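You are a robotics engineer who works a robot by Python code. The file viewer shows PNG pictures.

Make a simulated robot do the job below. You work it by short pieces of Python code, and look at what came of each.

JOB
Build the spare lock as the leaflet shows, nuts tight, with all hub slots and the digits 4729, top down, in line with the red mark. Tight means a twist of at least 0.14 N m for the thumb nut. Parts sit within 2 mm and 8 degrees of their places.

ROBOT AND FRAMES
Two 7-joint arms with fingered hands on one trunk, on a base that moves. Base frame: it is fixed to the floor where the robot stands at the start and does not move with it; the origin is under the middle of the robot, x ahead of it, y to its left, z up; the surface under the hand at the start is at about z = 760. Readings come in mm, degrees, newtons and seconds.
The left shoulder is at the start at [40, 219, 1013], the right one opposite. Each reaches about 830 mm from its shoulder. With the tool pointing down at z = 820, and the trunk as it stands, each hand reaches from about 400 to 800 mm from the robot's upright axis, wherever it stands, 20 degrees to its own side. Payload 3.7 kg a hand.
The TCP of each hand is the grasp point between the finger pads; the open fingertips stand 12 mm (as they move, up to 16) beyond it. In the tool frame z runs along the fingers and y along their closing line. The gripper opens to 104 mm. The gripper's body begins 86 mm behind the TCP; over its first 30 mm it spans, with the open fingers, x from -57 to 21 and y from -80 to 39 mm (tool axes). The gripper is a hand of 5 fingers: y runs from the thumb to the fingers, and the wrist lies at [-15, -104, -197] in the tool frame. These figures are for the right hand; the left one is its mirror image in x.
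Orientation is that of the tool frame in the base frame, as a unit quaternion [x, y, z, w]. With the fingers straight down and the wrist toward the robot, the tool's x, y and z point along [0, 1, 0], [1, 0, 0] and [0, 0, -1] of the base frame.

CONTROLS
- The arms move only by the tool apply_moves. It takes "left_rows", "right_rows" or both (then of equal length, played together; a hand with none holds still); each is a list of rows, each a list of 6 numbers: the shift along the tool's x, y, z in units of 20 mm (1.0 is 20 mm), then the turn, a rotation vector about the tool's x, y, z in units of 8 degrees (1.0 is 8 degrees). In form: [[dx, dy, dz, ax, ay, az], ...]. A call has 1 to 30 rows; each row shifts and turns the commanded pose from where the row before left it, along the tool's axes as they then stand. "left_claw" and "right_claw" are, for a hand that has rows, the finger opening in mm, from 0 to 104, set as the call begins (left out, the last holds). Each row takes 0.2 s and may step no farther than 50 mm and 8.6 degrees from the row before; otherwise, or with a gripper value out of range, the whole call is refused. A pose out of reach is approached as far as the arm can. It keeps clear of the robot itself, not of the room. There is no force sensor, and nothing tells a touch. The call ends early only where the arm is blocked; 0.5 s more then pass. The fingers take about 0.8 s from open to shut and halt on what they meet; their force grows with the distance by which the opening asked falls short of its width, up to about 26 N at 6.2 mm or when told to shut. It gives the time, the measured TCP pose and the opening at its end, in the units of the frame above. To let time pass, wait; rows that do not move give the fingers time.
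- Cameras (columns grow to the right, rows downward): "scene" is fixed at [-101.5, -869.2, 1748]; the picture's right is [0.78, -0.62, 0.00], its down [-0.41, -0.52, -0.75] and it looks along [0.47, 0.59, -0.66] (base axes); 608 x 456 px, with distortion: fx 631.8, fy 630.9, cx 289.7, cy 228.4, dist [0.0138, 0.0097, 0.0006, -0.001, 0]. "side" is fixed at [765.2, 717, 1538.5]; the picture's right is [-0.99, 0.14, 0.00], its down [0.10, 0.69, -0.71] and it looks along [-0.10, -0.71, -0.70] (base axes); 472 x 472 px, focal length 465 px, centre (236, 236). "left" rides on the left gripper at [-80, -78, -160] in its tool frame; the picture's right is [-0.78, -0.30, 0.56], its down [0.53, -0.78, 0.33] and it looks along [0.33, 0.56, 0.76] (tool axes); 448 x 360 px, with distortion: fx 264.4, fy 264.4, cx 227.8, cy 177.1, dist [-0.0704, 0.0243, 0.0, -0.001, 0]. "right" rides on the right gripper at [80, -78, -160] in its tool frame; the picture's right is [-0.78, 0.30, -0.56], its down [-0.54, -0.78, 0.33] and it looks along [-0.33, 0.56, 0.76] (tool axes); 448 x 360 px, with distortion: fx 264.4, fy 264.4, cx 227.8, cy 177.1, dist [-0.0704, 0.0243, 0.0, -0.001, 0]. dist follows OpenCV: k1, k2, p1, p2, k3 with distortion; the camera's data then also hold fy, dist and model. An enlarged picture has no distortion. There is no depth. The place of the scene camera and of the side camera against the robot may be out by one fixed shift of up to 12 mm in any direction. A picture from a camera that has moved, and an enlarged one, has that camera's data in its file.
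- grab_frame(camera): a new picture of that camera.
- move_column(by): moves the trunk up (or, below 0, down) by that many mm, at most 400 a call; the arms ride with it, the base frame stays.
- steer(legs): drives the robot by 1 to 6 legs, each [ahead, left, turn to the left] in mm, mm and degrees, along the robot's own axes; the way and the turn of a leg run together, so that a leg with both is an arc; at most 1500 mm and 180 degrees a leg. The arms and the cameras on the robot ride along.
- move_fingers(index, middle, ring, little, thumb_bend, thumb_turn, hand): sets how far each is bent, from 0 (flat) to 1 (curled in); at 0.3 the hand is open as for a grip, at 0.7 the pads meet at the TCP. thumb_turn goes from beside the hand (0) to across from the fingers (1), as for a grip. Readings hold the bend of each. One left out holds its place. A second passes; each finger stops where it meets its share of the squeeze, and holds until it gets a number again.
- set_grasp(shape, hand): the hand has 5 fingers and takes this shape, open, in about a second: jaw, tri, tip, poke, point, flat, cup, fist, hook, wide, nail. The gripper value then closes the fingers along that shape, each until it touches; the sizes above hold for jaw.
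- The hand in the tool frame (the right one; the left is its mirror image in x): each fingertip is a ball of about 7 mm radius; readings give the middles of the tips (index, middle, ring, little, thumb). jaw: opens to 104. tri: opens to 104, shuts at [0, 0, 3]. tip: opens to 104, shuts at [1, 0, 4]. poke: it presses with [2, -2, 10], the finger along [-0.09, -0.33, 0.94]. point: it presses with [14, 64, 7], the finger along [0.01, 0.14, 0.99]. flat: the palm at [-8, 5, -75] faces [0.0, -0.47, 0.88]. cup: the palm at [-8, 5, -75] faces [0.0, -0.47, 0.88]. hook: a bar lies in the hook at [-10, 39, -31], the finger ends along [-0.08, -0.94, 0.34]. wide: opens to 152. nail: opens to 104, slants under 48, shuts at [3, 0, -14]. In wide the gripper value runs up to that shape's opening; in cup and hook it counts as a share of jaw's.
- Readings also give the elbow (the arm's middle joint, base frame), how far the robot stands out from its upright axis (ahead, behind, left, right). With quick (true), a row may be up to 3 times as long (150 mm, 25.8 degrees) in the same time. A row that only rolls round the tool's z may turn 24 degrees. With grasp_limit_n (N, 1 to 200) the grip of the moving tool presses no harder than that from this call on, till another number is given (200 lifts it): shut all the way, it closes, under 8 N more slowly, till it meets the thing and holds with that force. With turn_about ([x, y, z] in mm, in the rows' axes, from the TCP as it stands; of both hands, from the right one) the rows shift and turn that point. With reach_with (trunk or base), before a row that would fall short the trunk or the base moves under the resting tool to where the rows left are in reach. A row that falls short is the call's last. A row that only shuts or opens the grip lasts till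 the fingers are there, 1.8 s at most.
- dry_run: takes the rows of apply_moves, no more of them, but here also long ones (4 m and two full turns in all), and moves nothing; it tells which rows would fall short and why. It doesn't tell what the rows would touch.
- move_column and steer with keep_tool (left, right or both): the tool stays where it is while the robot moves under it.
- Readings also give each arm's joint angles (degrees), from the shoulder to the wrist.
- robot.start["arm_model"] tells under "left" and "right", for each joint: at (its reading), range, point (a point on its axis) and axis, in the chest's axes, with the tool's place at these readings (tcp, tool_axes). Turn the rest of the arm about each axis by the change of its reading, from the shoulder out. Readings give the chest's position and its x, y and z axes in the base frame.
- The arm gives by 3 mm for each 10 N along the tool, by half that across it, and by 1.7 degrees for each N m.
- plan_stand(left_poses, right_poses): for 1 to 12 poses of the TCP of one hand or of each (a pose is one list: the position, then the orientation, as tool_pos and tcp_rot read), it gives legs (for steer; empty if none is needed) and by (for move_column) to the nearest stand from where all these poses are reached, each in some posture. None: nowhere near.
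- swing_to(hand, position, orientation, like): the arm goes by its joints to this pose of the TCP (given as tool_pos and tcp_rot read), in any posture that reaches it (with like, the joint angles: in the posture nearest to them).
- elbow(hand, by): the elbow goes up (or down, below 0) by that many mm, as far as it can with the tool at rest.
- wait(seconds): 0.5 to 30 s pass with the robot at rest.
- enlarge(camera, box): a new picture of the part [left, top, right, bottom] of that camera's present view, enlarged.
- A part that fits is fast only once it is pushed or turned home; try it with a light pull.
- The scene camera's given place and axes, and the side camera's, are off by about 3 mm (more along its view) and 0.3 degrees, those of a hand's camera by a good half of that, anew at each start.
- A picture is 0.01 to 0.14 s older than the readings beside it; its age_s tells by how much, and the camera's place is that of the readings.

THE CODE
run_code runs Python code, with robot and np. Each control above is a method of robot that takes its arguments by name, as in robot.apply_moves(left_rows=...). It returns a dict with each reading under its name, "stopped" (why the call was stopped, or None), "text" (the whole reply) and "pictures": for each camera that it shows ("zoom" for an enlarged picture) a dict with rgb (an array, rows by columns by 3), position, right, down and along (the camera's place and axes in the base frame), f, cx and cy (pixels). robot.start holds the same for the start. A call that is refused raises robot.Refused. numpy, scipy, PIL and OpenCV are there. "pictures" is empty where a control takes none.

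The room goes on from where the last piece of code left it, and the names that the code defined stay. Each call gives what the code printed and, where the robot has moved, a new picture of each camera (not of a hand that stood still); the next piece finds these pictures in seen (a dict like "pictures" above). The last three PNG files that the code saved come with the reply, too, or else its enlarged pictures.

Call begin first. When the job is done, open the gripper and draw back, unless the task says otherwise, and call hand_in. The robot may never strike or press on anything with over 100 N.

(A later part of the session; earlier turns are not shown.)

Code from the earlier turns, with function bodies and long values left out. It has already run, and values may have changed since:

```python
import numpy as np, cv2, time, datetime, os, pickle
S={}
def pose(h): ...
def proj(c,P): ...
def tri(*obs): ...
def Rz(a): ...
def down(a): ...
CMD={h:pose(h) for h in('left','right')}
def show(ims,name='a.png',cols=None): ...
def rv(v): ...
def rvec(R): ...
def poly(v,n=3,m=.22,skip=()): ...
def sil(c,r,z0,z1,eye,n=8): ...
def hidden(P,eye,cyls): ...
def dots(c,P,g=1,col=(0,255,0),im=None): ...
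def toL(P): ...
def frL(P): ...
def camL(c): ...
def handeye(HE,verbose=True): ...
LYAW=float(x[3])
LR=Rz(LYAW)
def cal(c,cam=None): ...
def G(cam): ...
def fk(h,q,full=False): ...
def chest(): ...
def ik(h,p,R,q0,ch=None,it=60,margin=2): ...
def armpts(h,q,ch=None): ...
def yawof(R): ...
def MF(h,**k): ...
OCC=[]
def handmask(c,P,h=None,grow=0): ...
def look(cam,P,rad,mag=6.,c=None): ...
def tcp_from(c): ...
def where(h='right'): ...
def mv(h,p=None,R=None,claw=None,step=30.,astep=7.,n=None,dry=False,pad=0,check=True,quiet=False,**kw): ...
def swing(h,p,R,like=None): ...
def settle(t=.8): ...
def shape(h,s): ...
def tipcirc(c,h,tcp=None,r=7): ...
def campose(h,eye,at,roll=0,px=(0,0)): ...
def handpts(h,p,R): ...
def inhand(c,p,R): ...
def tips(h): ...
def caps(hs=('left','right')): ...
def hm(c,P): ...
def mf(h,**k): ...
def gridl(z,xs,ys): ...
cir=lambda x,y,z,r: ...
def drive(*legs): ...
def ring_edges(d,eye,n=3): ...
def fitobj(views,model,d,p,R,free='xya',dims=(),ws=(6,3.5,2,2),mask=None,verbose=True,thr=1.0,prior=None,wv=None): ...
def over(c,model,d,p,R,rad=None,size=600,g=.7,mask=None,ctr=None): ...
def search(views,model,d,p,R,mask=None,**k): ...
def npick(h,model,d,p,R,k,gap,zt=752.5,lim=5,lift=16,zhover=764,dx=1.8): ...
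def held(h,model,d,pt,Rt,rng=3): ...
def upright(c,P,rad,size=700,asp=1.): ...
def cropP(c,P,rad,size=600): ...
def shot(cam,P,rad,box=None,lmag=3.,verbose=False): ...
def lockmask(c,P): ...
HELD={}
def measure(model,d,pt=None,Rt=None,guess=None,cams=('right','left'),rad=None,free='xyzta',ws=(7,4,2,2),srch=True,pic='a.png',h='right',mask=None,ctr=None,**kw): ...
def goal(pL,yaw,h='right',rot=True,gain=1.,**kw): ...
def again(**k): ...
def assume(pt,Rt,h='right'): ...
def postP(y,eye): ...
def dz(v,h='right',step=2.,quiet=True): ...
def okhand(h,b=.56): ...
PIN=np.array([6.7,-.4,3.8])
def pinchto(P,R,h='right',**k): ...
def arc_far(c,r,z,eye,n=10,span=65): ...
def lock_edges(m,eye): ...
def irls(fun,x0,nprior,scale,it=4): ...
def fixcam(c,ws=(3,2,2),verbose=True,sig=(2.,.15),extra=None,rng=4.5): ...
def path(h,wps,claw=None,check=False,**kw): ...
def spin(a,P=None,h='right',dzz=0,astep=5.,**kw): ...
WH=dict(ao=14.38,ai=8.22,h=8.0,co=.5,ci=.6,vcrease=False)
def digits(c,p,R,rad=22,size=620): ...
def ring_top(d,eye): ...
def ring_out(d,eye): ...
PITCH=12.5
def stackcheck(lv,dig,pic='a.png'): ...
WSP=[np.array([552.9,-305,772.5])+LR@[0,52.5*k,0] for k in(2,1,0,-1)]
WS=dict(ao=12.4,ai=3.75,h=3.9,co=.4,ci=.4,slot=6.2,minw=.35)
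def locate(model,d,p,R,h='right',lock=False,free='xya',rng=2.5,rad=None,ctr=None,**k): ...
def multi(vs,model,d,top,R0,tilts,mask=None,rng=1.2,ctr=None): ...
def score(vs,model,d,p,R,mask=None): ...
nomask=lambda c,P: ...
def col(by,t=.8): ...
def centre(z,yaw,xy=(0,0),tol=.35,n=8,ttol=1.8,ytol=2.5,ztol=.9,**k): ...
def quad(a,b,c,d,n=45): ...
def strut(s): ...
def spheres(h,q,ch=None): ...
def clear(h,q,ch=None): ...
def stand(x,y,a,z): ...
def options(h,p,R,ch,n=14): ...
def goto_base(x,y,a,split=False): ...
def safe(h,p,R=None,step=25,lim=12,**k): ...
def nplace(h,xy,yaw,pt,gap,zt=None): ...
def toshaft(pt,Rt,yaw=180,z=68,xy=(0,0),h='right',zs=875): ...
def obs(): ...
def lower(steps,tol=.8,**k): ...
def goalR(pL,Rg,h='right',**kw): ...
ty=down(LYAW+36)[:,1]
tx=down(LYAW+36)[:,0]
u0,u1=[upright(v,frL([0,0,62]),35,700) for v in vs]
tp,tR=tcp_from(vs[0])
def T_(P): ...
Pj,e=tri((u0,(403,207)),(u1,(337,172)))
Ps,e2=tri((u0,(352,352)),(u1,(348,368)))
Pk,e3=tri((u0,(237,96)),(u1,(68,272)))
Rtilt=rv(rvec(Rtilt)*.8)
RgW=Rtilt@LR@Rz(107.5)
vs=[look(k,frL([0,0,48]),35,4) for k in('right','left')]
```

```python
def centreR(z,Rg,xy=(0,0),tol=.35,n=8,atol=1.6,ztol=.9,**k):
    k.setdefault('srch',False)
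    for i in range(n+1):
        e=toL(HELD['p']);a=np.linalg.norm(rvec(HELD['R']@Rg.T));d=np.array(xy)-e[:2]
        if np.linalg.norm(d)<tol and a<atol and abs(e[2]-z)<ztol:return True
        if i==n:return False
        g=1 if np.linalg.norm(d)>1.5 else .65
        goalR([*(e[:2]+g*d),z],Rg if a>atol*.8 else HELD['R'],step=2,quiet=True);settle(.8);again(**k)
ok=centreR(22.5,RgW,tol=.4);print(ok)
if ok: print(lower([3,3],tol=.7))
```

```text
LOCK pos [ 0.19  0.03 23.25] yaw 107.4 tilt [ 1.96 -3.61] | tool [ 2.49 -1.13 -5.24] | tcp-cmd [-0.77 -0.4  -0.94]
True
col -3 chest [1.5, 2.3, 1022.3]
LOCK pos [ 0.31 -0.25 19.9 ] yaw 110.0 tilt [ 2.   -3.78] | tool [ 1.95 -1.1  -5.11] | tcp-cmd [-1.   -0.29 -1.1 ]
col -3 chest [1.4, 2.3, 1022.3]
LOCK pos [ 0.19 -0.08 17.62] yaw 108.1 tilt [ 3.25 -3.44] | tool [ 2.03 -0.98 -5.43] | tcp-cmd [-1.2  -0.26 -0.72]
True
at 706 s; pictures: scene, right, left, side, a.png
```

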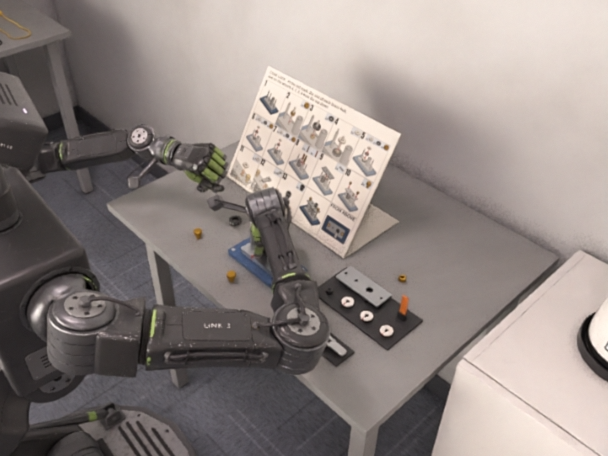

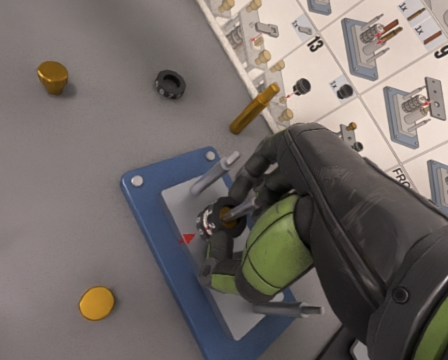

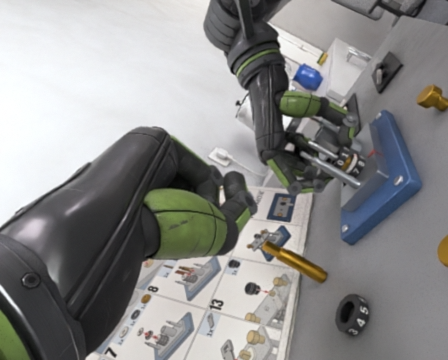

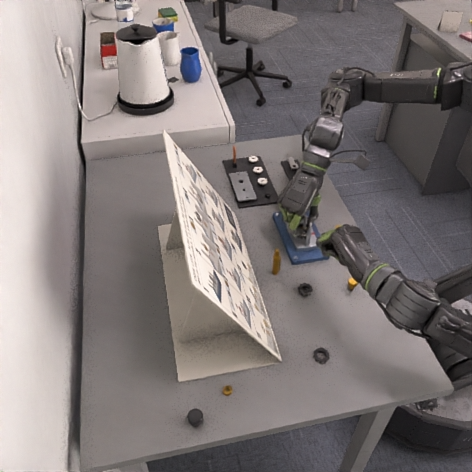

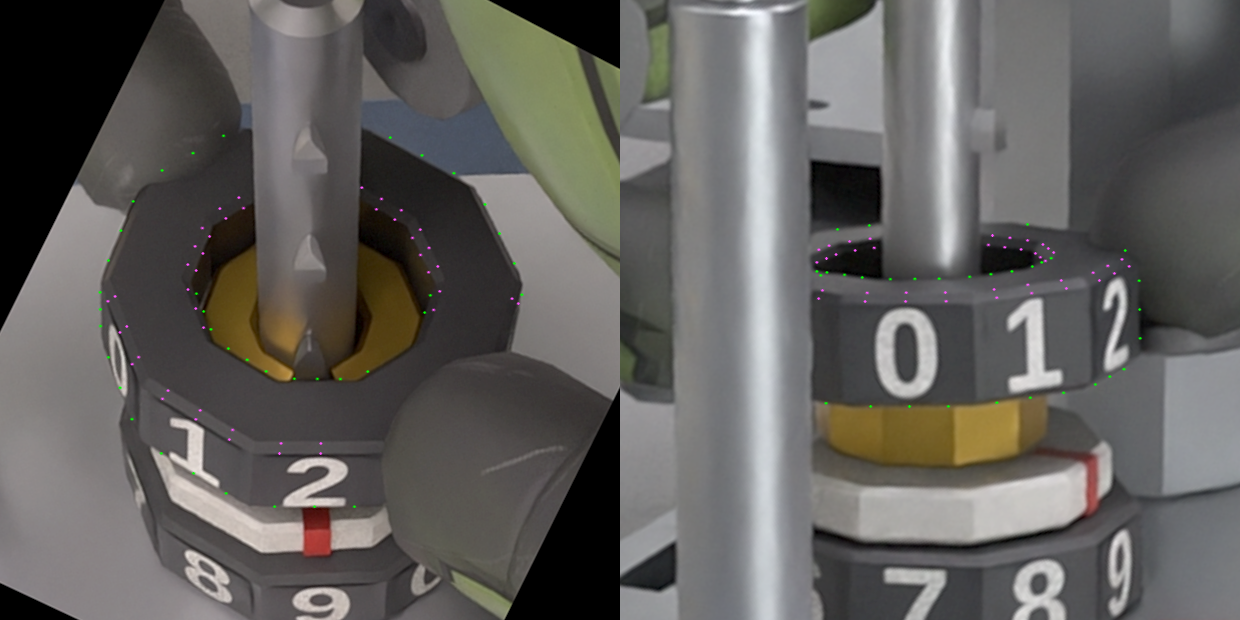

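```python
col(-1.5);mv('right',claw=37,grasp_limit_n=200,quiet=True);settle(1.);tips('right');print(pose('right')[0]-CMD['right'][0])
col(30);dz(25,step=6);col(-22);settle()
print(PITCH);PITCH=12.2
stackcheck(1,2)
```

```text
col -1.5 chest [1.1, 1.9, 1019.3]
w 36.9 index [2.9, 25.7, -13.3] thumb [2.6, -26.1, -15.7] bend [0.66, 0.93, 0.95, 0.96, 0.46, 1.0]
[-0.34 -0.65 -0.45]
col 30 chest [2.0, 4.2, 1048.6]
col -22 chest [1.4, 1.8, 1028.4]
12.5
LOCK pos [ 0.23 -0.07 12.13] yaw 108.1 tilt [0. 0.] | tool [-0.9  -0.05 32.34] | tcp-cmd [-0.93 -0.76  0.2 ]
level 1 wheel off 0.1 hub off 0.7 hub at [ 0.25 -0.31 12.2 ]
at 716 s; pictures: scene, right, left, side, a.png
```

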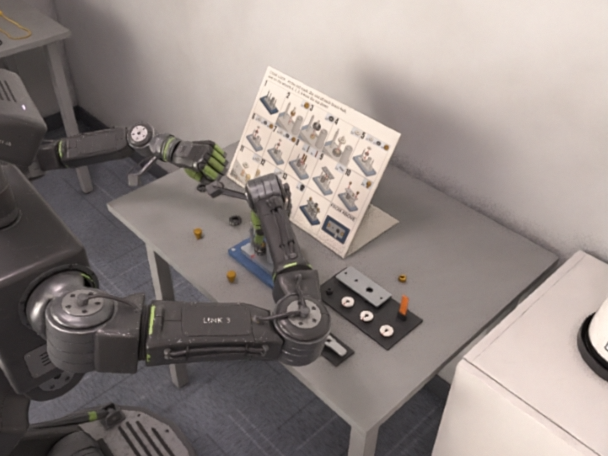

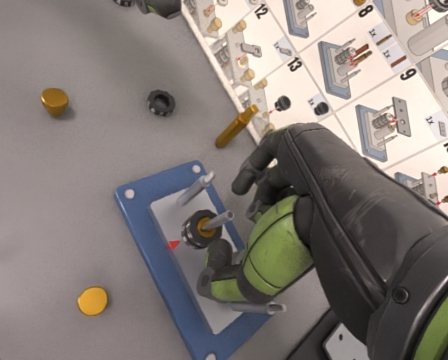

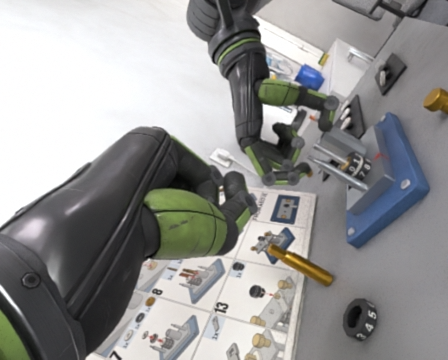

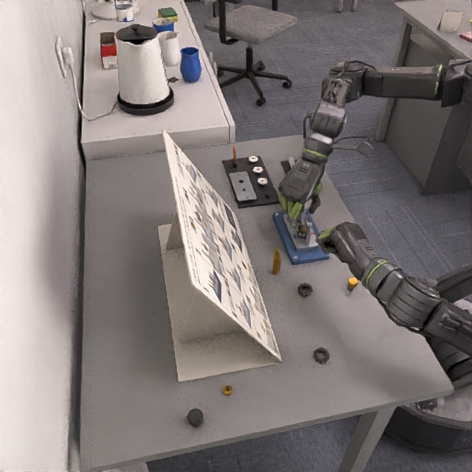

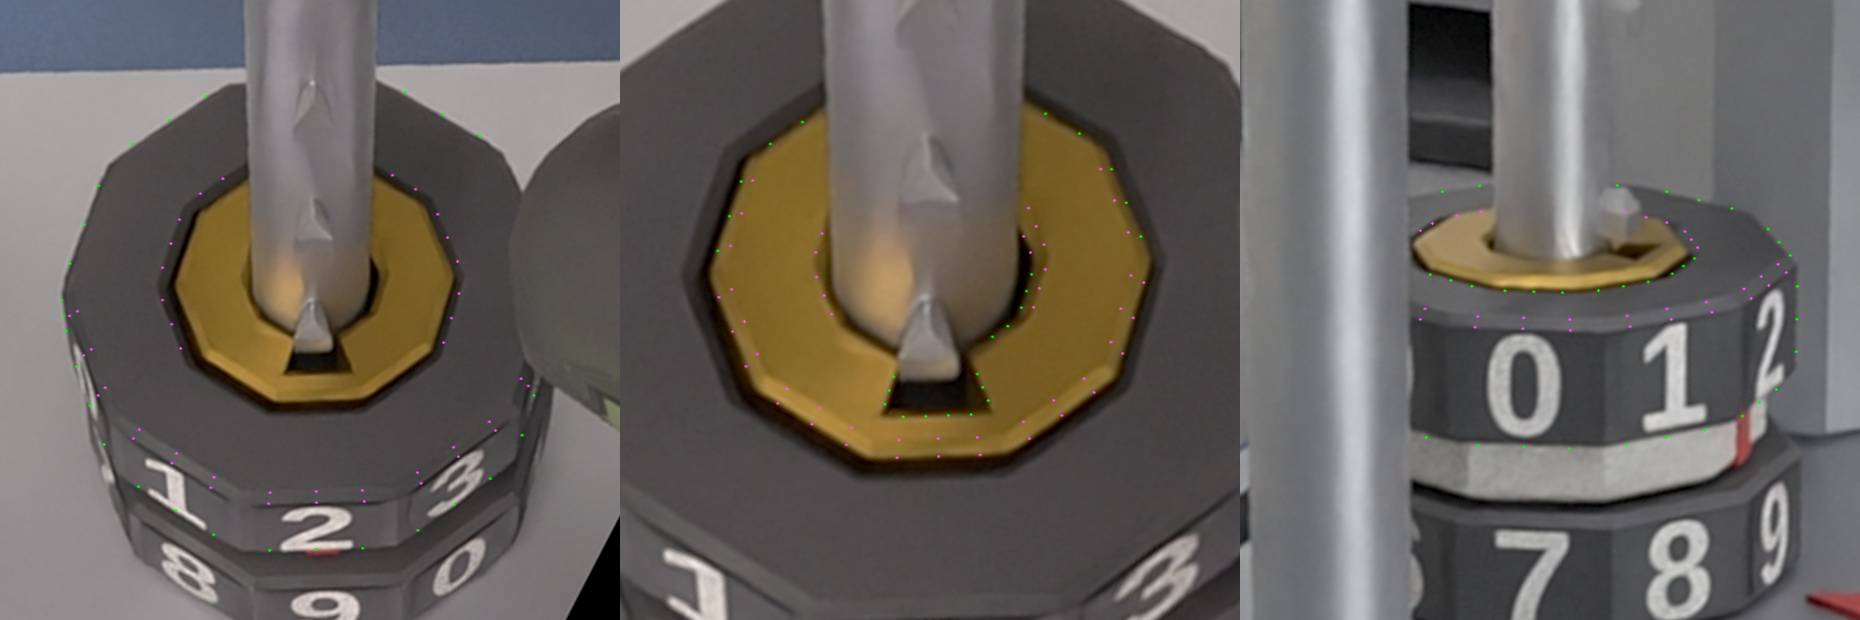

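```python
import linecache
OCC[:]=[(0,0,14.2,0,20)]
mv('right',CMD['right'][0]+[0,0,55],step=12,quiet=True)
Rg=down(40.3);mv('right',WSP[1]+[0,0,110]-Rg@PIN,Rg)
mv('right',claw=45,grasp_limit_n=200,quiet=True)
okhand('right',.58)
mv('right',WSP[1]+[0,0,32]-Rg@PIN,Rg,step=15,grasp_limit_n=8);settle();tips('right');print(S['right_fingertips'])
c=look('right',WSP[1]+[0,0,2],18)
p,R=search([c],ring_edges,WS,WSP[1],Rz(184.3),rng=4,yaws=[-4,0,4]);p,R,d=fitobj([c],ring_edges,WS,p,R,'xyza',prior=lambda pp,RR:np.array([(pp[2]-772.4)*.7]))
HELD['tp'],HELD['tR']=tcp_from(c);Rg=down(yawof(R)-144)
pinchto(p+[0,0,10],Rg,step=8,quiet=True);pinchto(p+[0,0,1.9],Rg,step=3,quiet=True);settle()
p,R=locate(ring_edges,WS,p,R,free='xyza');c2=look('side',p,30)
show([over(HELD['vs'][0],ring_edges,WS,p,R,24,620,g=.7),over(c2,ring_edges,WS,p,R,34,620,g=.7)])
```

```text
right at [ 554.3 -257.7  886.8] err [ 0.59 -0.21  0.5 ] ang [0.3  0.11 0.16] w 36.9 q [ 81  56 -65  90  90 -70  -9]
w 34.4 index [6.4, 23.7, 4.5] thumb [5.8, -24.6, 3.7] bend [0.57, 0.14, 0.14, 0.14, 0.56, 0.96]
right at [ 553.  -257.6  807. ] err [-0.71 -0.11 -1.3 ] ang [0.35 0.22 0.05] w 34.3 q [ 72  58 -68  91  87 -60 -10]
w 34.3 index [6.4, 23.7, 4.5] thumb [5.8, -24.6, 3.7] bend [0.57, 0.14, 0.14, 0.13, 0.56, 0.96]
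[[6.4, 23.7, 4.5], [-11.4, 85.7, -2.8], [-30.4, 81.8, -10.1], [-49.2, 69.0, -28.3], [5.8, -24.6, 3.7]]
p [ 548.73 -251.83  771.97] yaw -176.0 tilt [0. 0.] {} med 0.23 n [111] in 0.93 sd [0.11 0.02 0.21 0.29]
p [ 548.92 -252.83  772.77] yaw -175.7 tilt [0. 0.] {} med 0.23 n [118] in 0.90 sd [0.1  0.01 0.15 0.16]
pinch - part [0.94 1.4  0.65] (tool x, y, up)
at 734 s; pictures: scene, right, side, a.png
```

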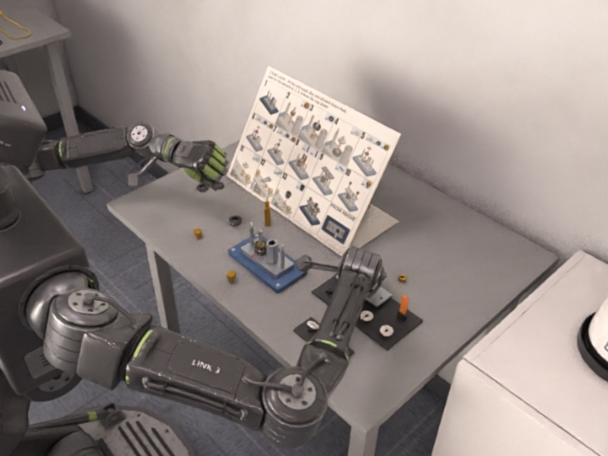

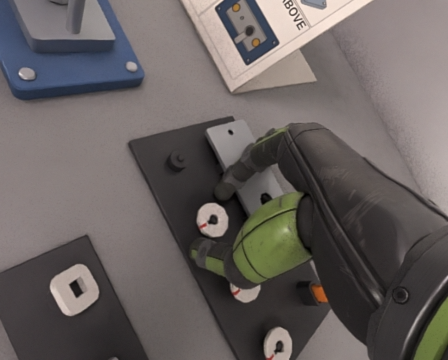

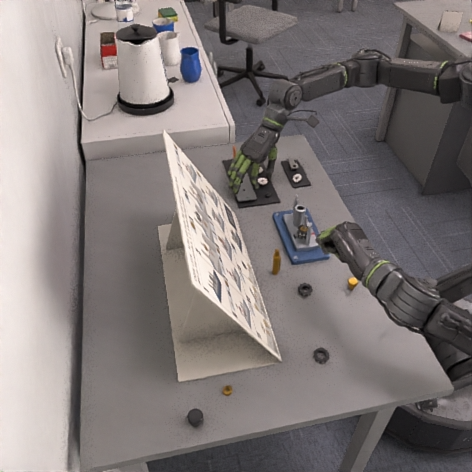

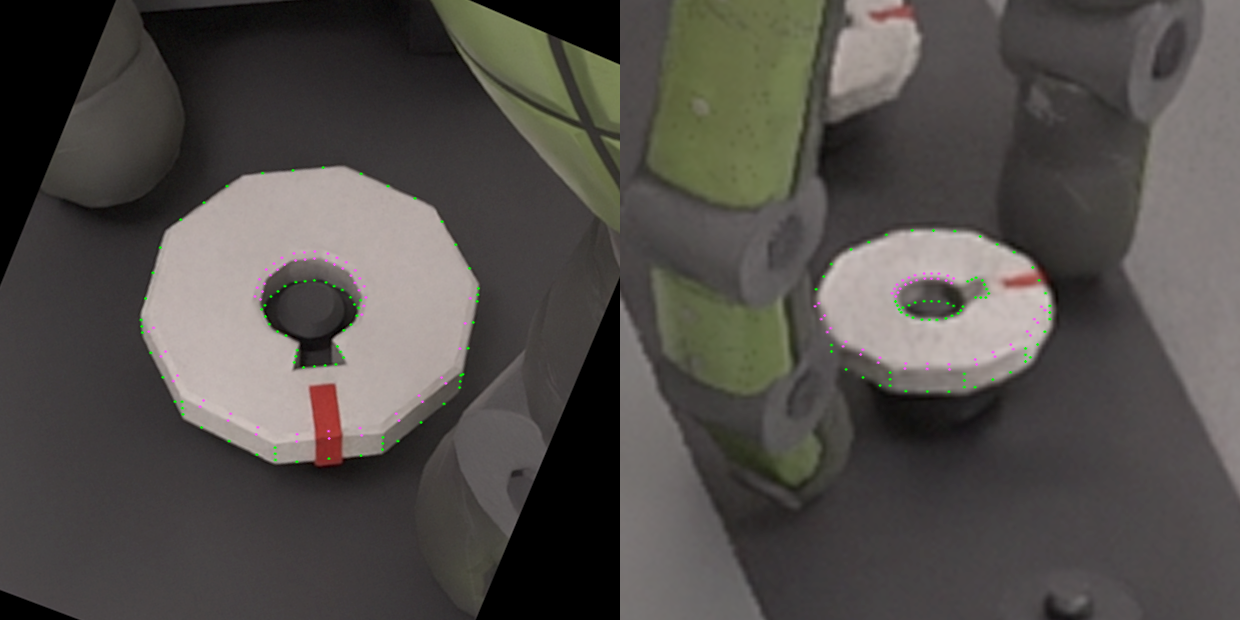

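```python
pinchto(p+[0,0,1.6],Rg,quiet=True);settle(.6)
mf('right',index=.665,thumb_bend=.638,thumb_turn=.95);settle(1);tips('right')
dz(12,step=3);settle();tips('right')
c,p2,R2,ptS,RtS=held('right',ring_edges,WS,np.array([6.7,0,5.7]),Rg.T@R)
show(over(c,ring_edges,WS,p2,R2,22,620))
```

```text
w 22.2 index [5.5, 20.2, 5.5] thumb [7.6, -19.4, 3.5] bend [0.6, 0.14, 0.14, 0.13, 0.62, 0.97]
w 22.5 index [5.4, 17.8, 5.5] thumb [5.6, -18.9, 4.4] bend [0.6, 0.15, 0.14, 0.13, 0.67, 0.97]
p [ 548.74 -253.7   782.  ] yaw -174.8 tilt [3.06 2.57] {} med 0.16 n [98] in 0.91 sd [0.18 0.01 0.27 0.28 0.22 0.25]
in tool: origin [ 7.81 -0.11  6.48] axis tilt [-0.26 -4.07] yaw vs tool 145.2
at 739 s; pictures: scene, right, side, a.png
```

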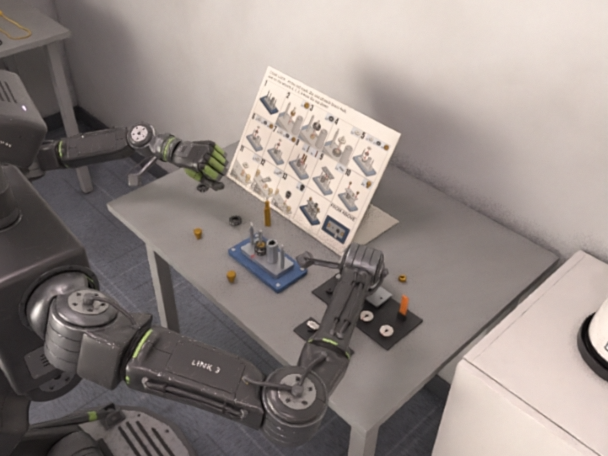

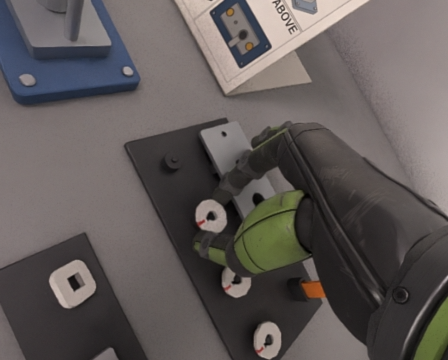

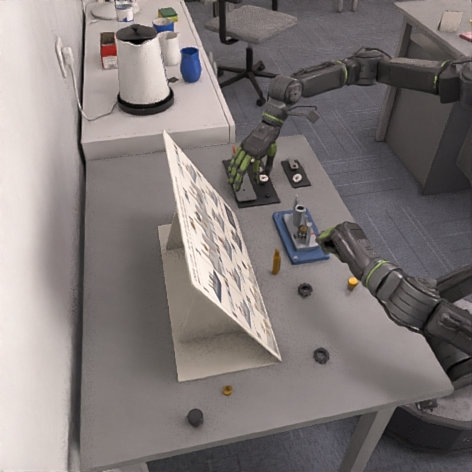

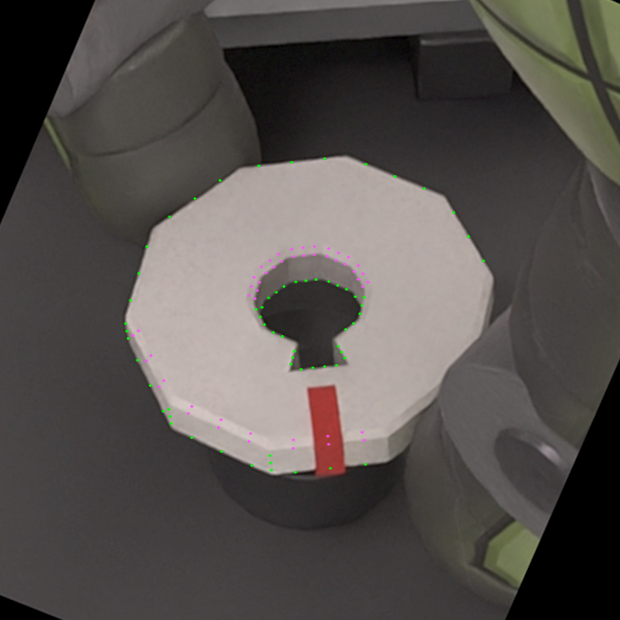

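```python
toshaft(ptS,RtS,yaw=180,z=68,zs=885);obs();settle(1)
measure(ring_edges,WS,ptS,RtS,pic=None);tips('right')
ok=centre(61.5,180,tol=.3);print(ok)
```

```text
right at [498.2 -35.4 858.6] err [-1.35 -1.91  0.73] ang [0.05 0.13 0.05] w 22.8 q [ 81  36 -74 109  64 -67  35]
left at [508.9 108.3 882.2] err [-0.26 -0.02  0.18] ang [-0.18  0.13 -0.25] w 0.0 q [ 42  54 -42 108 122 -31 -80]
LOCK pos [-2.86 -0.75 70.35] yaw 175.7 tilt [3.9  1.12] | tool [ 8.86 -0.87  5.07] | tcp-cmd [-1.44 -1.23  0.96]
w 22.8 index [5.4, 17.8, 5.5] thumb [8.3, -20.2, 2.9] bend [0.6, 0.15, 0.14, 0.13, 0.6, 0.96]
LOCK pos [ 0.52  0.42 61.29] yaw 179.7 tilt [0.08 0.27] | tool [ 8.83 -0.83  5.18] | tcp-cmd [-1.06 -0.79  0.89]
LOCK pos [ 0.47  0.44 61.33] yaw 179.7 tilt [0.06 0.14] | tool [ 8.85 -0.84  5.13] | tcp-cmd [-0.76 -0.48  0.68]
LOCK pos [-0.58 -0.01 61.14] yaw 180.0 tilt [0.16 0.17] | tool [ 8.81 -0.79  5.25] | tcp-cmd [-1.57 -0.72  0.42]
LOCK pos [-0.53  0.06 61.13] yaw 180.2 tilt [0.14 0.29] | tool [ 8.79 -0.76  5.31] | tcp-cmd [-1.93 -0.69  0.1 ]
LOCK pos [ 0.29  0.56 62.17] yaw 180.2 tilt [0.13 0.08] | tool [ 8.83 -0.81  5.21] | tcp-cmd [-1.43 -0.1   0.69]
LOCK pos [-0.1  -0.49 61.  ] yaw 180.0 tilt [0.   0.31] | tool [ 8.83 -0.8   5.2 ] | tcp-cmd [-1.58 -0.81  0.17]
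LOCK pos [ 0.34  0.21 61.9 ] yaw 180.1 tilt [0.05 0.21] | tool [ 8.82 -0.82  5.22] | tcp-cmd [-1.23 -0.38  0.61]
LOCK pos [ 0.34  0.2  61.95] yaw 179.9 tilt [0.03 0.07] | tool [ 8.82 -0.82  5.21] | tcp-cmd [-1.02 -0.24  1.05]
False
at 758 s; pictures: scene, right, side, a.png
```

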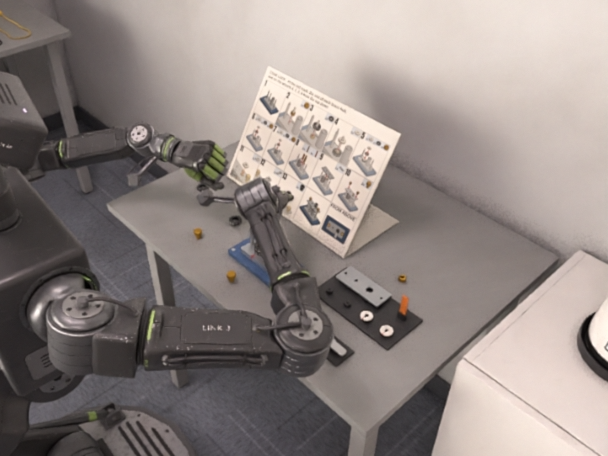

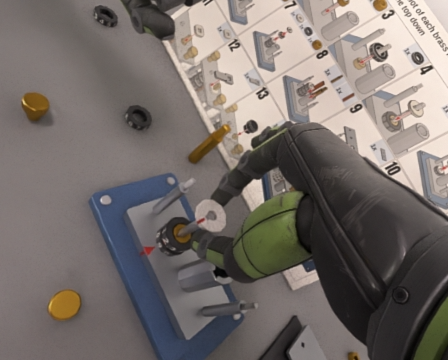

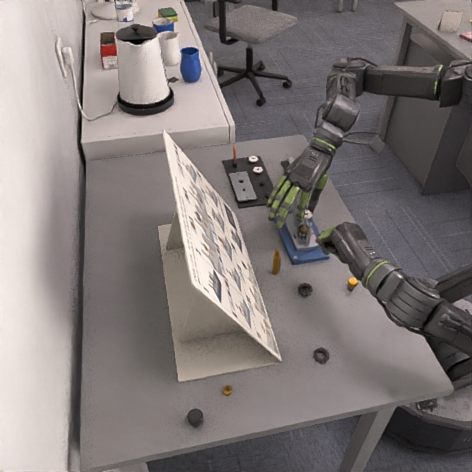

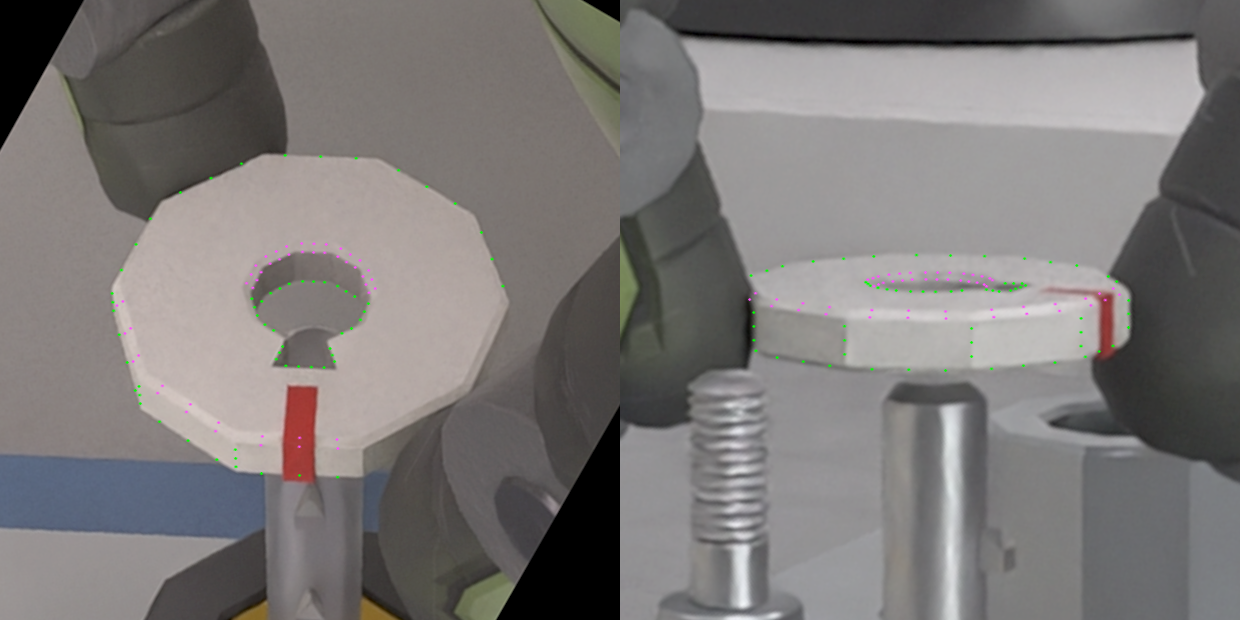

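```python
VERB=False
ok=centre(61.5,180,tol=.3,n=5,pic=None);print(ok)
if ok: print(lower([1.5,2,2],tol=.7))
```

```text
LOCK pos [-1.05 -0.24 61.28] yaw 179.3 tilt [0.18 0.13] | tool [ 8.94 -0.99  4.77] | tcp-cmd [-1.91 -0.57  0.41]
LOCK pos [ 0.11  0.28 60.93] yaw 179.9 tilt [0.08 0.36] | tool [ 8.85 -0.84  5.13] | tcp-cmd [-1.67 -0.24  0.17]
LOCK pos [ 0.46  0.01 61.7 ] yaw 179.9 tilt [0.05 0.08] | tool [ 8.79 -0.77  5.31] | tcp-cmd [-1.36 -0.31  0.55]
LOCK pos [-0.03  0.36 61.67] yaw 180.0 tilt [0.11 0.23] | tool [ 8.79 -0.77  5.3 ] | tcp-cmd [-1.56  0.03  0.69]
LOCK pos [ 0.17  0.06 61.62] yaw 179.9 tilt [0.12 0.33] | tool [ 8.83 -0.82  5.19] | tcp-cmd [-1.31 -0.01  0.72]
True
col -1.5 chest [1.0, 1.8, 1023.0]
LOCK pos [ 0.39 -0.28 60.65] yaw 180.0 tilt [0.19 0.36] | tool [ 8.83 -0.77  5.24] | tcp-cmd [-1.1  -0.37  1.29]
col -2 chest [1.0, 1.8, 1023.0]
LOCK pos [ 0.28 -0.35 58.06] yaw 179.9 tilt [-0.01  0.35] | tool [ 8.7  -0.71  5.38] | tcp-cmd [-1.36 -0.41  0.83]
col -2 chest [1.0, 1.8, 1023.0]
LOCK pos [ 0.05 -0.5  56.15] yaw 179.4 tilt [-0.    0.47] | tool [ 9.04 -0.98  4.85] | tcp-cmd [-1.1  -0.59  0.43]
True
at 769 s; pictures: scene, right, left, side, a.png
```

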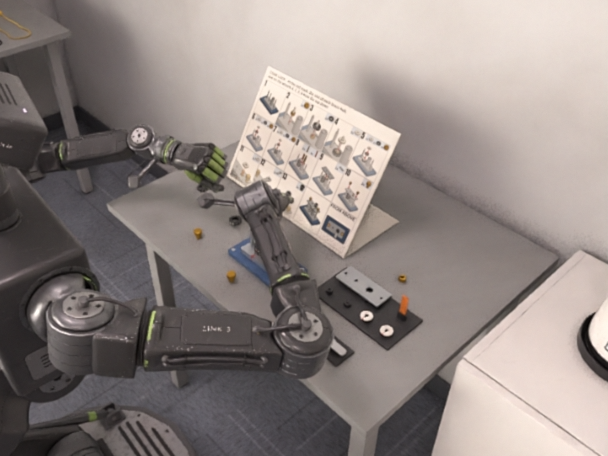

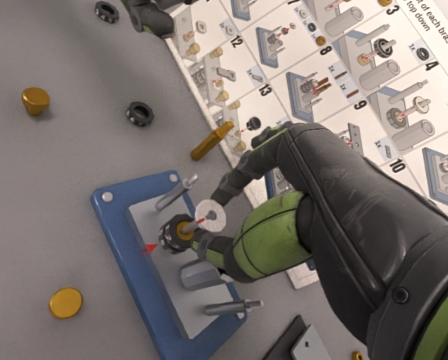

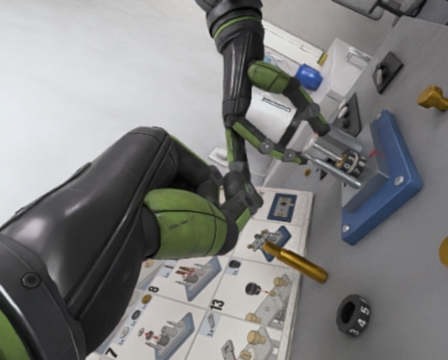

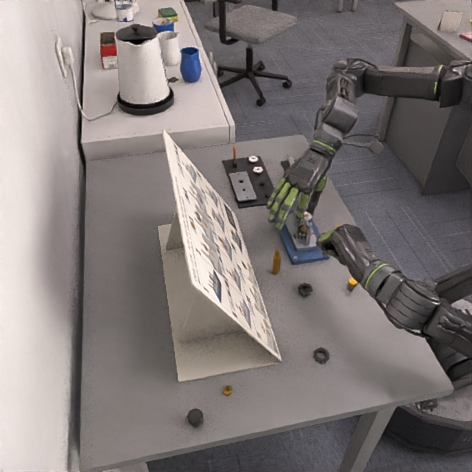

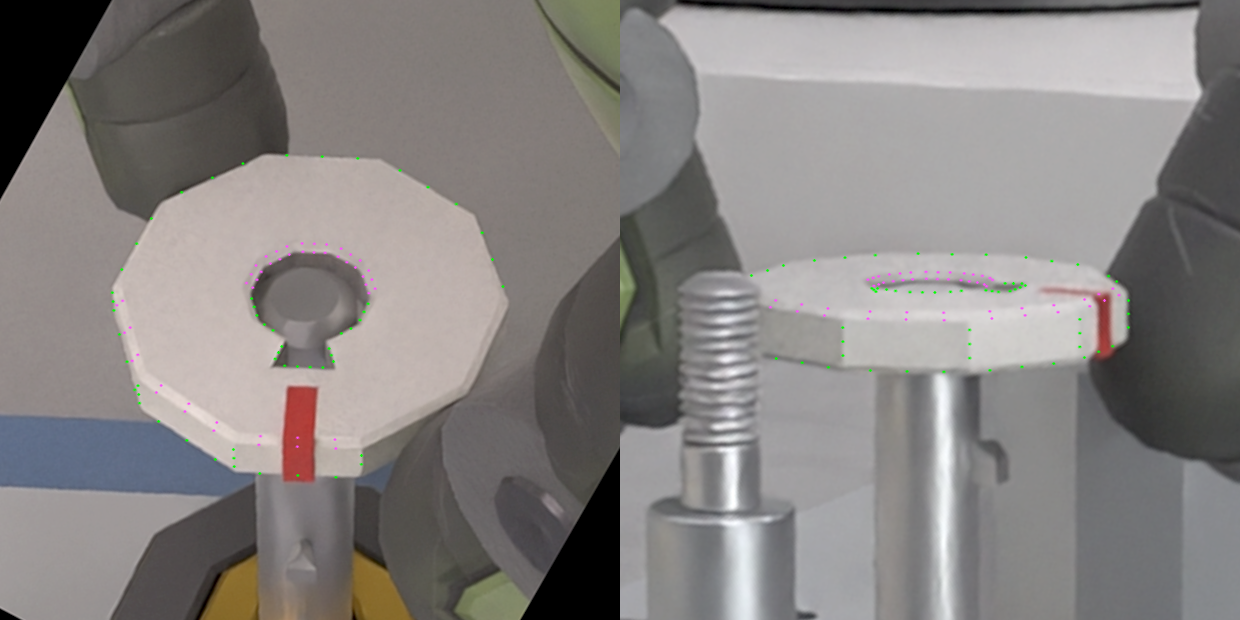

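```python
print(lower([5,6,11,10],tol=1.))
```

```text
col -5 chest [2.2, 2.1, 1017.7]
LOCK pos [-0.06 -0.43 51.96] yaw 179.7 tilt [ 0.58 -0.05] | tool [ 8.85 -0.76  4.98] | tcp-cmd [-1.5  -0.55  1.34]
col -6 chest [0.5, 2.0, 1011.5]
LOCK pos [-0.04 -0.38 45.42] yaw 179.9 tilt [0.35 0.12] | tool [ 8.82 -0.72  5.09] | tcp-cmd [-1.58 -0.55  0.88]
col -11 chest [-0.1, 1.5, 999.1]
LOCK pos [-0.07 -0.22 34.54] yaw 179.9 tilt [0.38 0.59] | tool [ 8.65 -0.62  5.2 ] | tcp-cmd [-1.81 -0.34  1.09]
col -10 chest [1.1, 3.1, 991.7]
LOCK pos [ 0.27 -0.5  24.93] yaw 177.6 tilt [0.66 5.76] | tool [8.52 0.04 5.78] | tcp-cmd [-2.05 -0.96  1.99]
SHIFTED [-0.13  0.66  0.58] 5.636258132873298
False
at 779 s; pictures: scene, right, left, side, a.png
```

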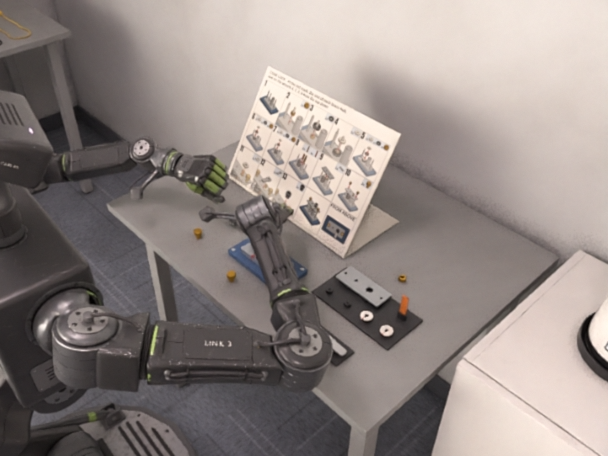

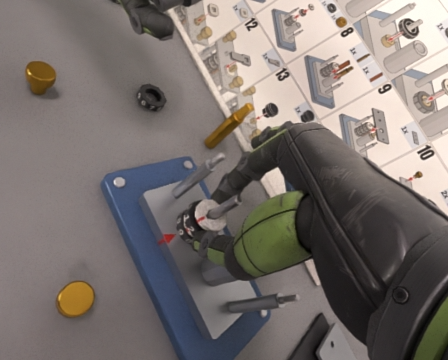

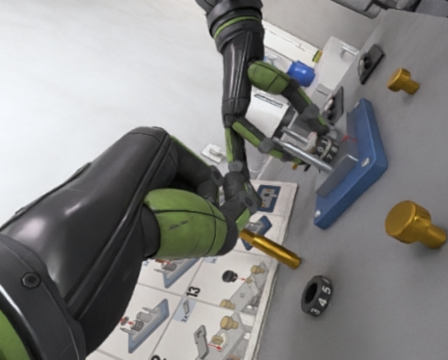

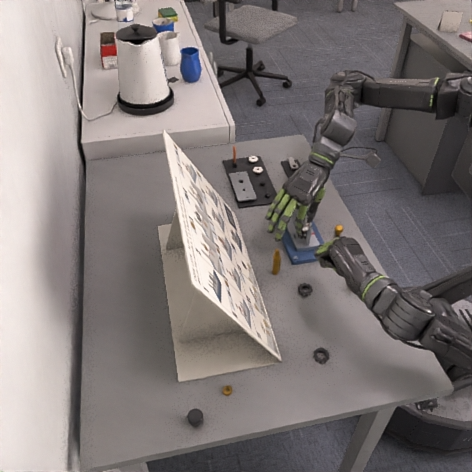

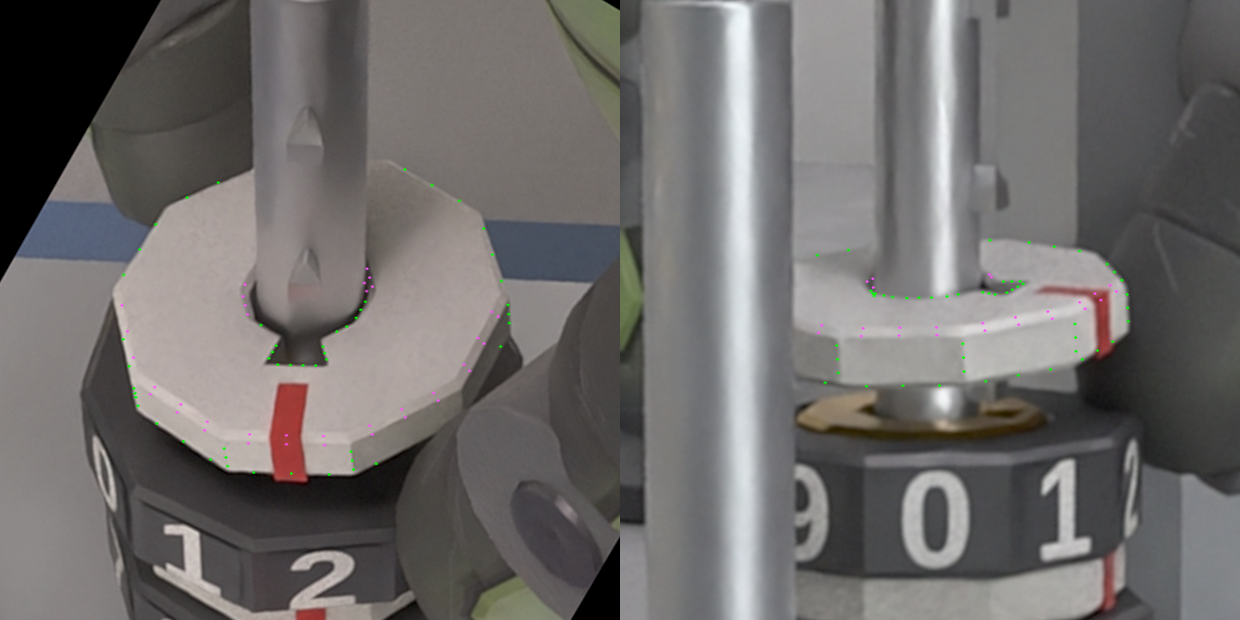

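```python
col(1.5);mv('right',grasp_limit_n=200,quiet=True) if 0 else None
mf('right',index=.53,thumb_bend=.55);settle(1);tips('right')
col(1022-S['chest position'][2]);settle()
p,R=measure(ring_edges,WS,guess=(frL([0,0,20.6]),LR@Rz(180)),free='xyzta',srch=False,ws=(9,6,4,2,2))
vs=HELD['vs'];fitobj(vs,ring_out,WH,frL([0,0,12.2]),LR@Rz(108),'xya',mask=lockmask);print(LYAW+108)
```

```text
col 1.5 chest [0.6, 3.0, 991.7]
w 43.9 index [5.8, 30.0, 6.5] thumb [7.2, -30.6, 3.8] bend [0.51, 0.15, 0.14, 0.13, 0.55, 0.96]
col 30.299999999999955 chest [0.5, 2.4, 1020.7]
LOCK pos [ 0.35 -0.18 20.53] yaw 173.3 tilt [0.01 0.32] | tool [ 9.21 -5.24 40.13] | tcp-cmd [-1.58 -0.44  0.52]
p [495.13 -26.9  795.63] yaw 115.5 tilt [0. 0.] {} med 0.51 n [42, 12] in 0.65 sd [0.04 0.03 0.62]
112.18253495246293
at 786 s; pictures: scene, right, left, side, a.png
```

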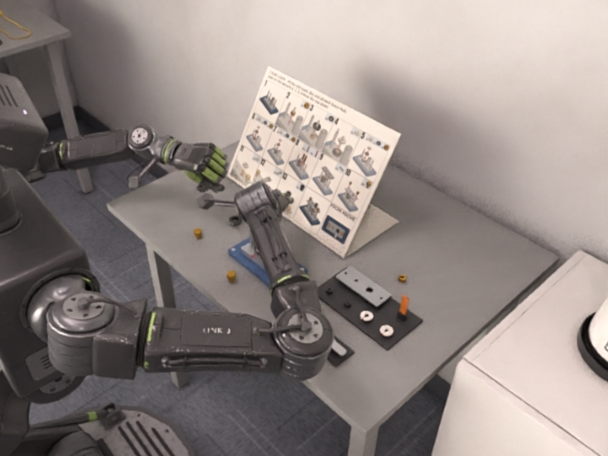

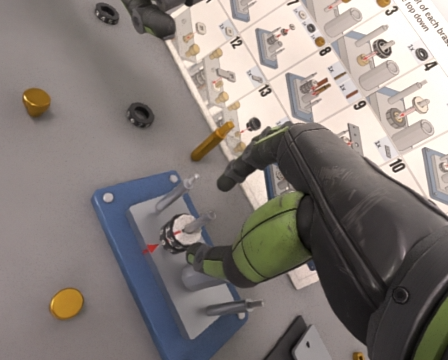

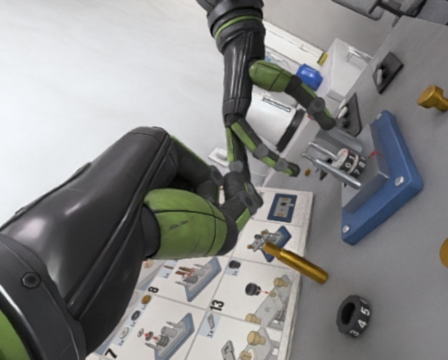

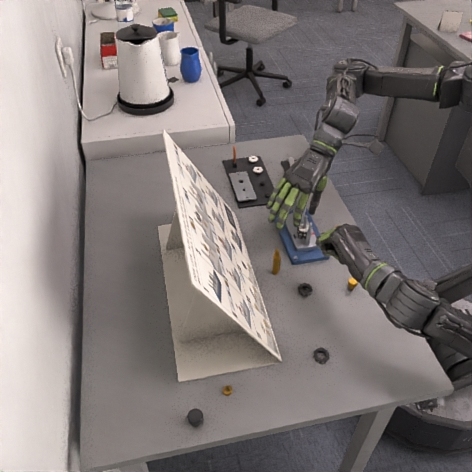

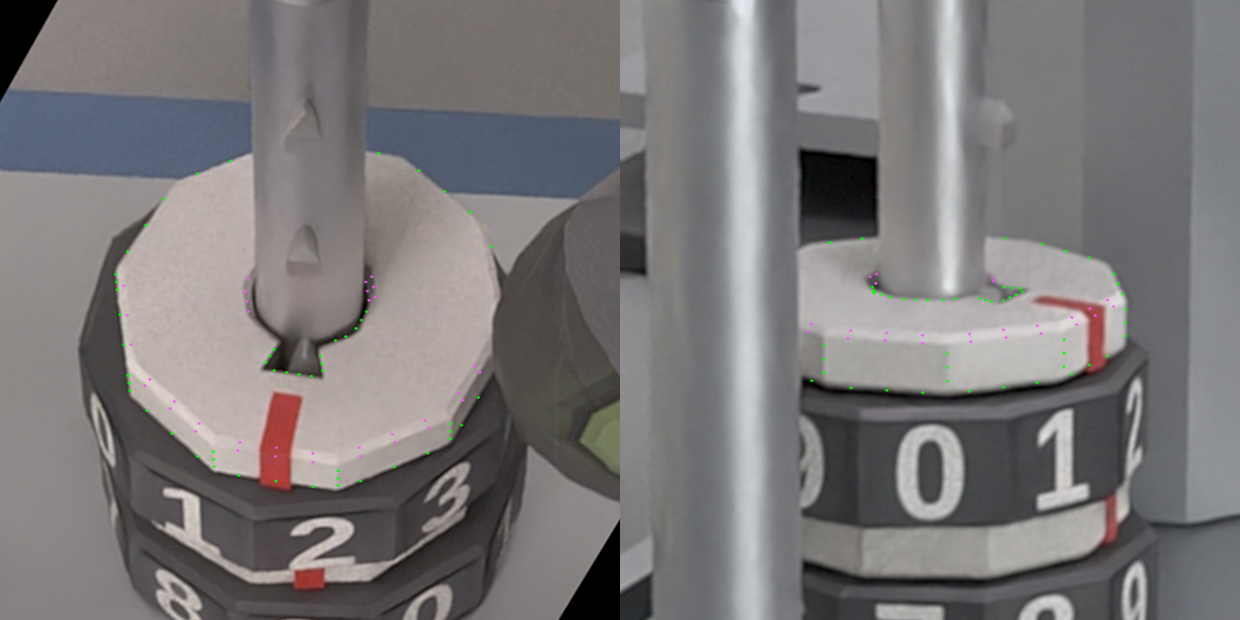

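```python
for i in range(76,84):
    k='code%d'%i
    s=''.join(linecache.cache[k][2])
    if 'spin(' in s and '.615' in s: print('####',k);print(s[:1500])
def wheelyaw(lv,dig,vs=None,pic=None):
    """yaw of a seated wheel from its upright edges, outline and digit faces"""
    z=lv*PITCH;y0=180-36*dig;vs=vs or HELD['vs']
    def mod(d,eye):
        P,T,v=ring_edges(d,eye);r=np.linalg.norm(P[:,:2],axis=1);return P,T,v*(r>13)
    p,R,_=fitobj(vs,mod,WH,frL([0,0,z]),LR@Rz(y0),'xya',ws=(9,6,4,2,2),mask=lockmask,verbose=False)
    e=(yawof(LR.T@R)-y0+180)%360-180;print('wheel',lv,'off %.1f'%e,toL(p))
    if pic:show([over(c,mod,WH,p,R,19,620,mask=lockmask) for c in vs],pic)
    return e,p,R
OCC[:]=[(0,0,13.6,0,19.9),(0,0,12.3,20,24.2)]
ew,pw,Rw=wheelyaw(1,2,pic='a.png')
```

```text
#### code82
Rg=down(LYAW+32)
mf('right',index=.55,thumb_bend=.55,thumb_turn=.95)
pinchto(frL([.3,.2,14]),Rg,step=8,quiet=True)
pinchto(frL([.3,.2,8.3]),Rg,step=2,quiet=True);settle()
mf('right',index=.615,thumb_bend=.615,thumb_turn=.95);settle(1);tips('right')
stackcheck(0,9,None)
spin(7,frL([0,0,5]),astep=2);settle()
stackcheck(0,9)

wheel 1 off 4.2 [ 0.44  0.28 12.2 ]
at 786 s; pictures: a.png
```

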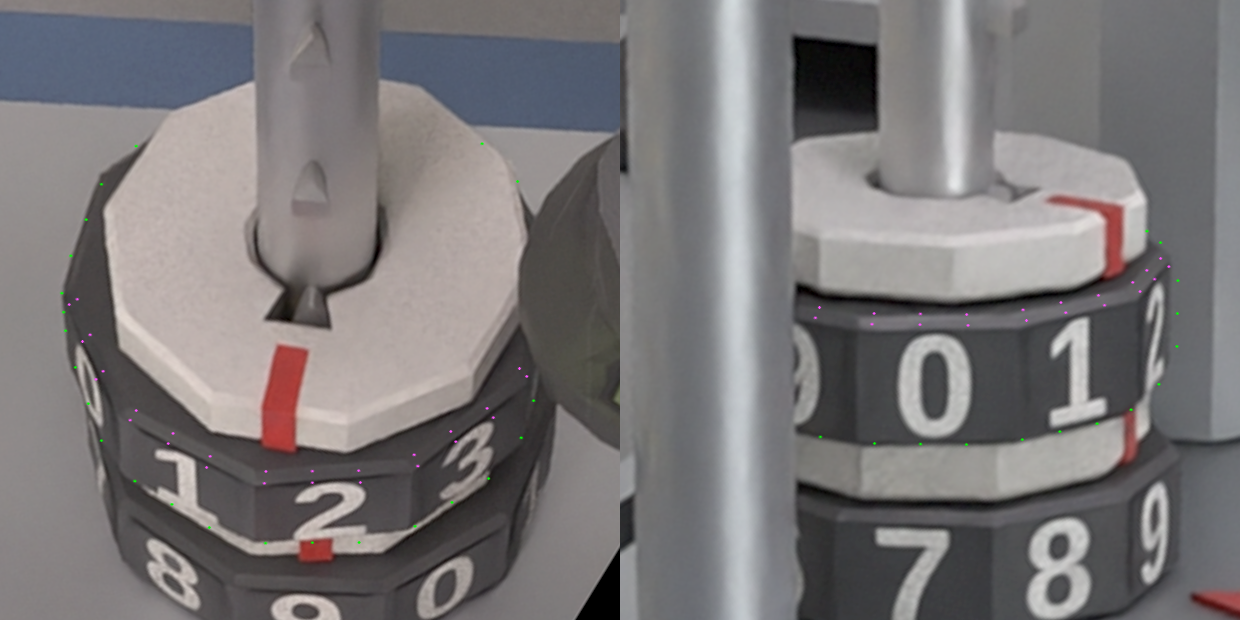

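```python
def digyaw(vs,lv,dig,pic=None,e0=0.,verbose=True):
    z=lv*PITCH;x=np.array([0,0,e0]);ims=[]
    for it in range(3):
        A=[];b=[];ims=[];zs=[]
        for c in vs:
            eye=toL(c['position']);im=c['rgb'].astype(np.float32).mean(2)
            for k in range(10):
                a=np.radians(180+36*(k-dig)+x[2]);n=np.array([np.cos(a),np.sin(a),0]);t=np.array([-n[1],n[0],0]);C=np.r_[x[:2],z+4]+n*14.4
                v=eye-C;v/=np.linalg.norm(v)
                if v@n<.25 or abs(v@t)>1.6*(v@n):continue
                us=np.arange(-4.4,4.41,.05);ws_=np.arange(3.5,-3.51,-.05);P=C+t*us[None,:,None]+np.array([0,0,1.])*ws_[:,None,None]
                cor=frL(P[[10,10,-10,-10,70],[25,-25,25,-25,88]]);o=OCC[:];OCC[:]=[];okk=lockmask(c,cor).all();OCC[:]=o
                if not okk:continue
                u=proj(c,frL(P.reshape(-1,3))).reshape(len(ws_),len(us),2).astype(np.float32)
                if u.min()<0 or u[...,0].max()>im.shape[1] or u[...,1].max()>im.shape[0]:continue
                f=cv2.remap(im,u[...,0],u[...,1],cv2.INTER_LINEAR);lo,hi=np.percentile(f[15:-15],[25,97])
                if hi-lo<25:continue
                m=(f>(lo+hi)/2).astype(np.uint8);m[:16]=0;m[-16:]=0
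                N,lab,st,_=cv2.connectedComponentsWithStats(m);j=1+st[1:,4].argmax();x0,y0,w,h=st[j,:4]
                if not(2.8<w*.05<5.6 and h*.05>4.2) or x0==0 or x0+w>=len(us):continue
                du=us[0]+(x0+(w-1)/2)*.05;g=-(v@t)/(v@n)
                A.append([t[0]+g*n[0],t[1]+g*n[1],14.4*np.pi/180]);b.append(du)
                o=cv2.cvtColor(np.clip((f-lo)/(hi-lo)*200+30,0,255).astype(np.uint8),cv2.COLOR_GRAY2RGB);cv2.rectangle(o,(int(x0),int(y0)),(int(x0+w),int(y0+h)),(0,255,0),1);cv2.putText(o,str(k),(2,14),0,.5,(255,255,0),1);ims.append(o)
        if not A:print('no digits');return None
        A=np.array(A);b=np.array(b);W=np.array([[.5,0,0],[0,.5,0]]);d=np.linalg.lstsq(np.vstack([A,W]),np.r_[b,-.5*x[:2]],rcond=None)[0];x=x+d
    if verbose:print('wheel',lv,'digit',dig,'off %.1f'%x[2],'xy',x[:2],'faces',len(b),'res',b-A@d)
    if pic:show(ims,pic)
    return x[2]
digyaw(HELD['vs'],1,2,'a.png');digyaw(HELD['vs'],0,9,'b.png')
```

```text
wheel 1 digit 2 off 5.6 xy [0.01 0.  ] faces 2 res [ 0.01 -0.01]
wheel 0 digit 9 off 1.0 xy [ 0.19 -0.18] faces 5 res [ 0.08 -0.02  0.   -0.05 -0.  ]
at 786 s; pictures: a.png, b.png
```

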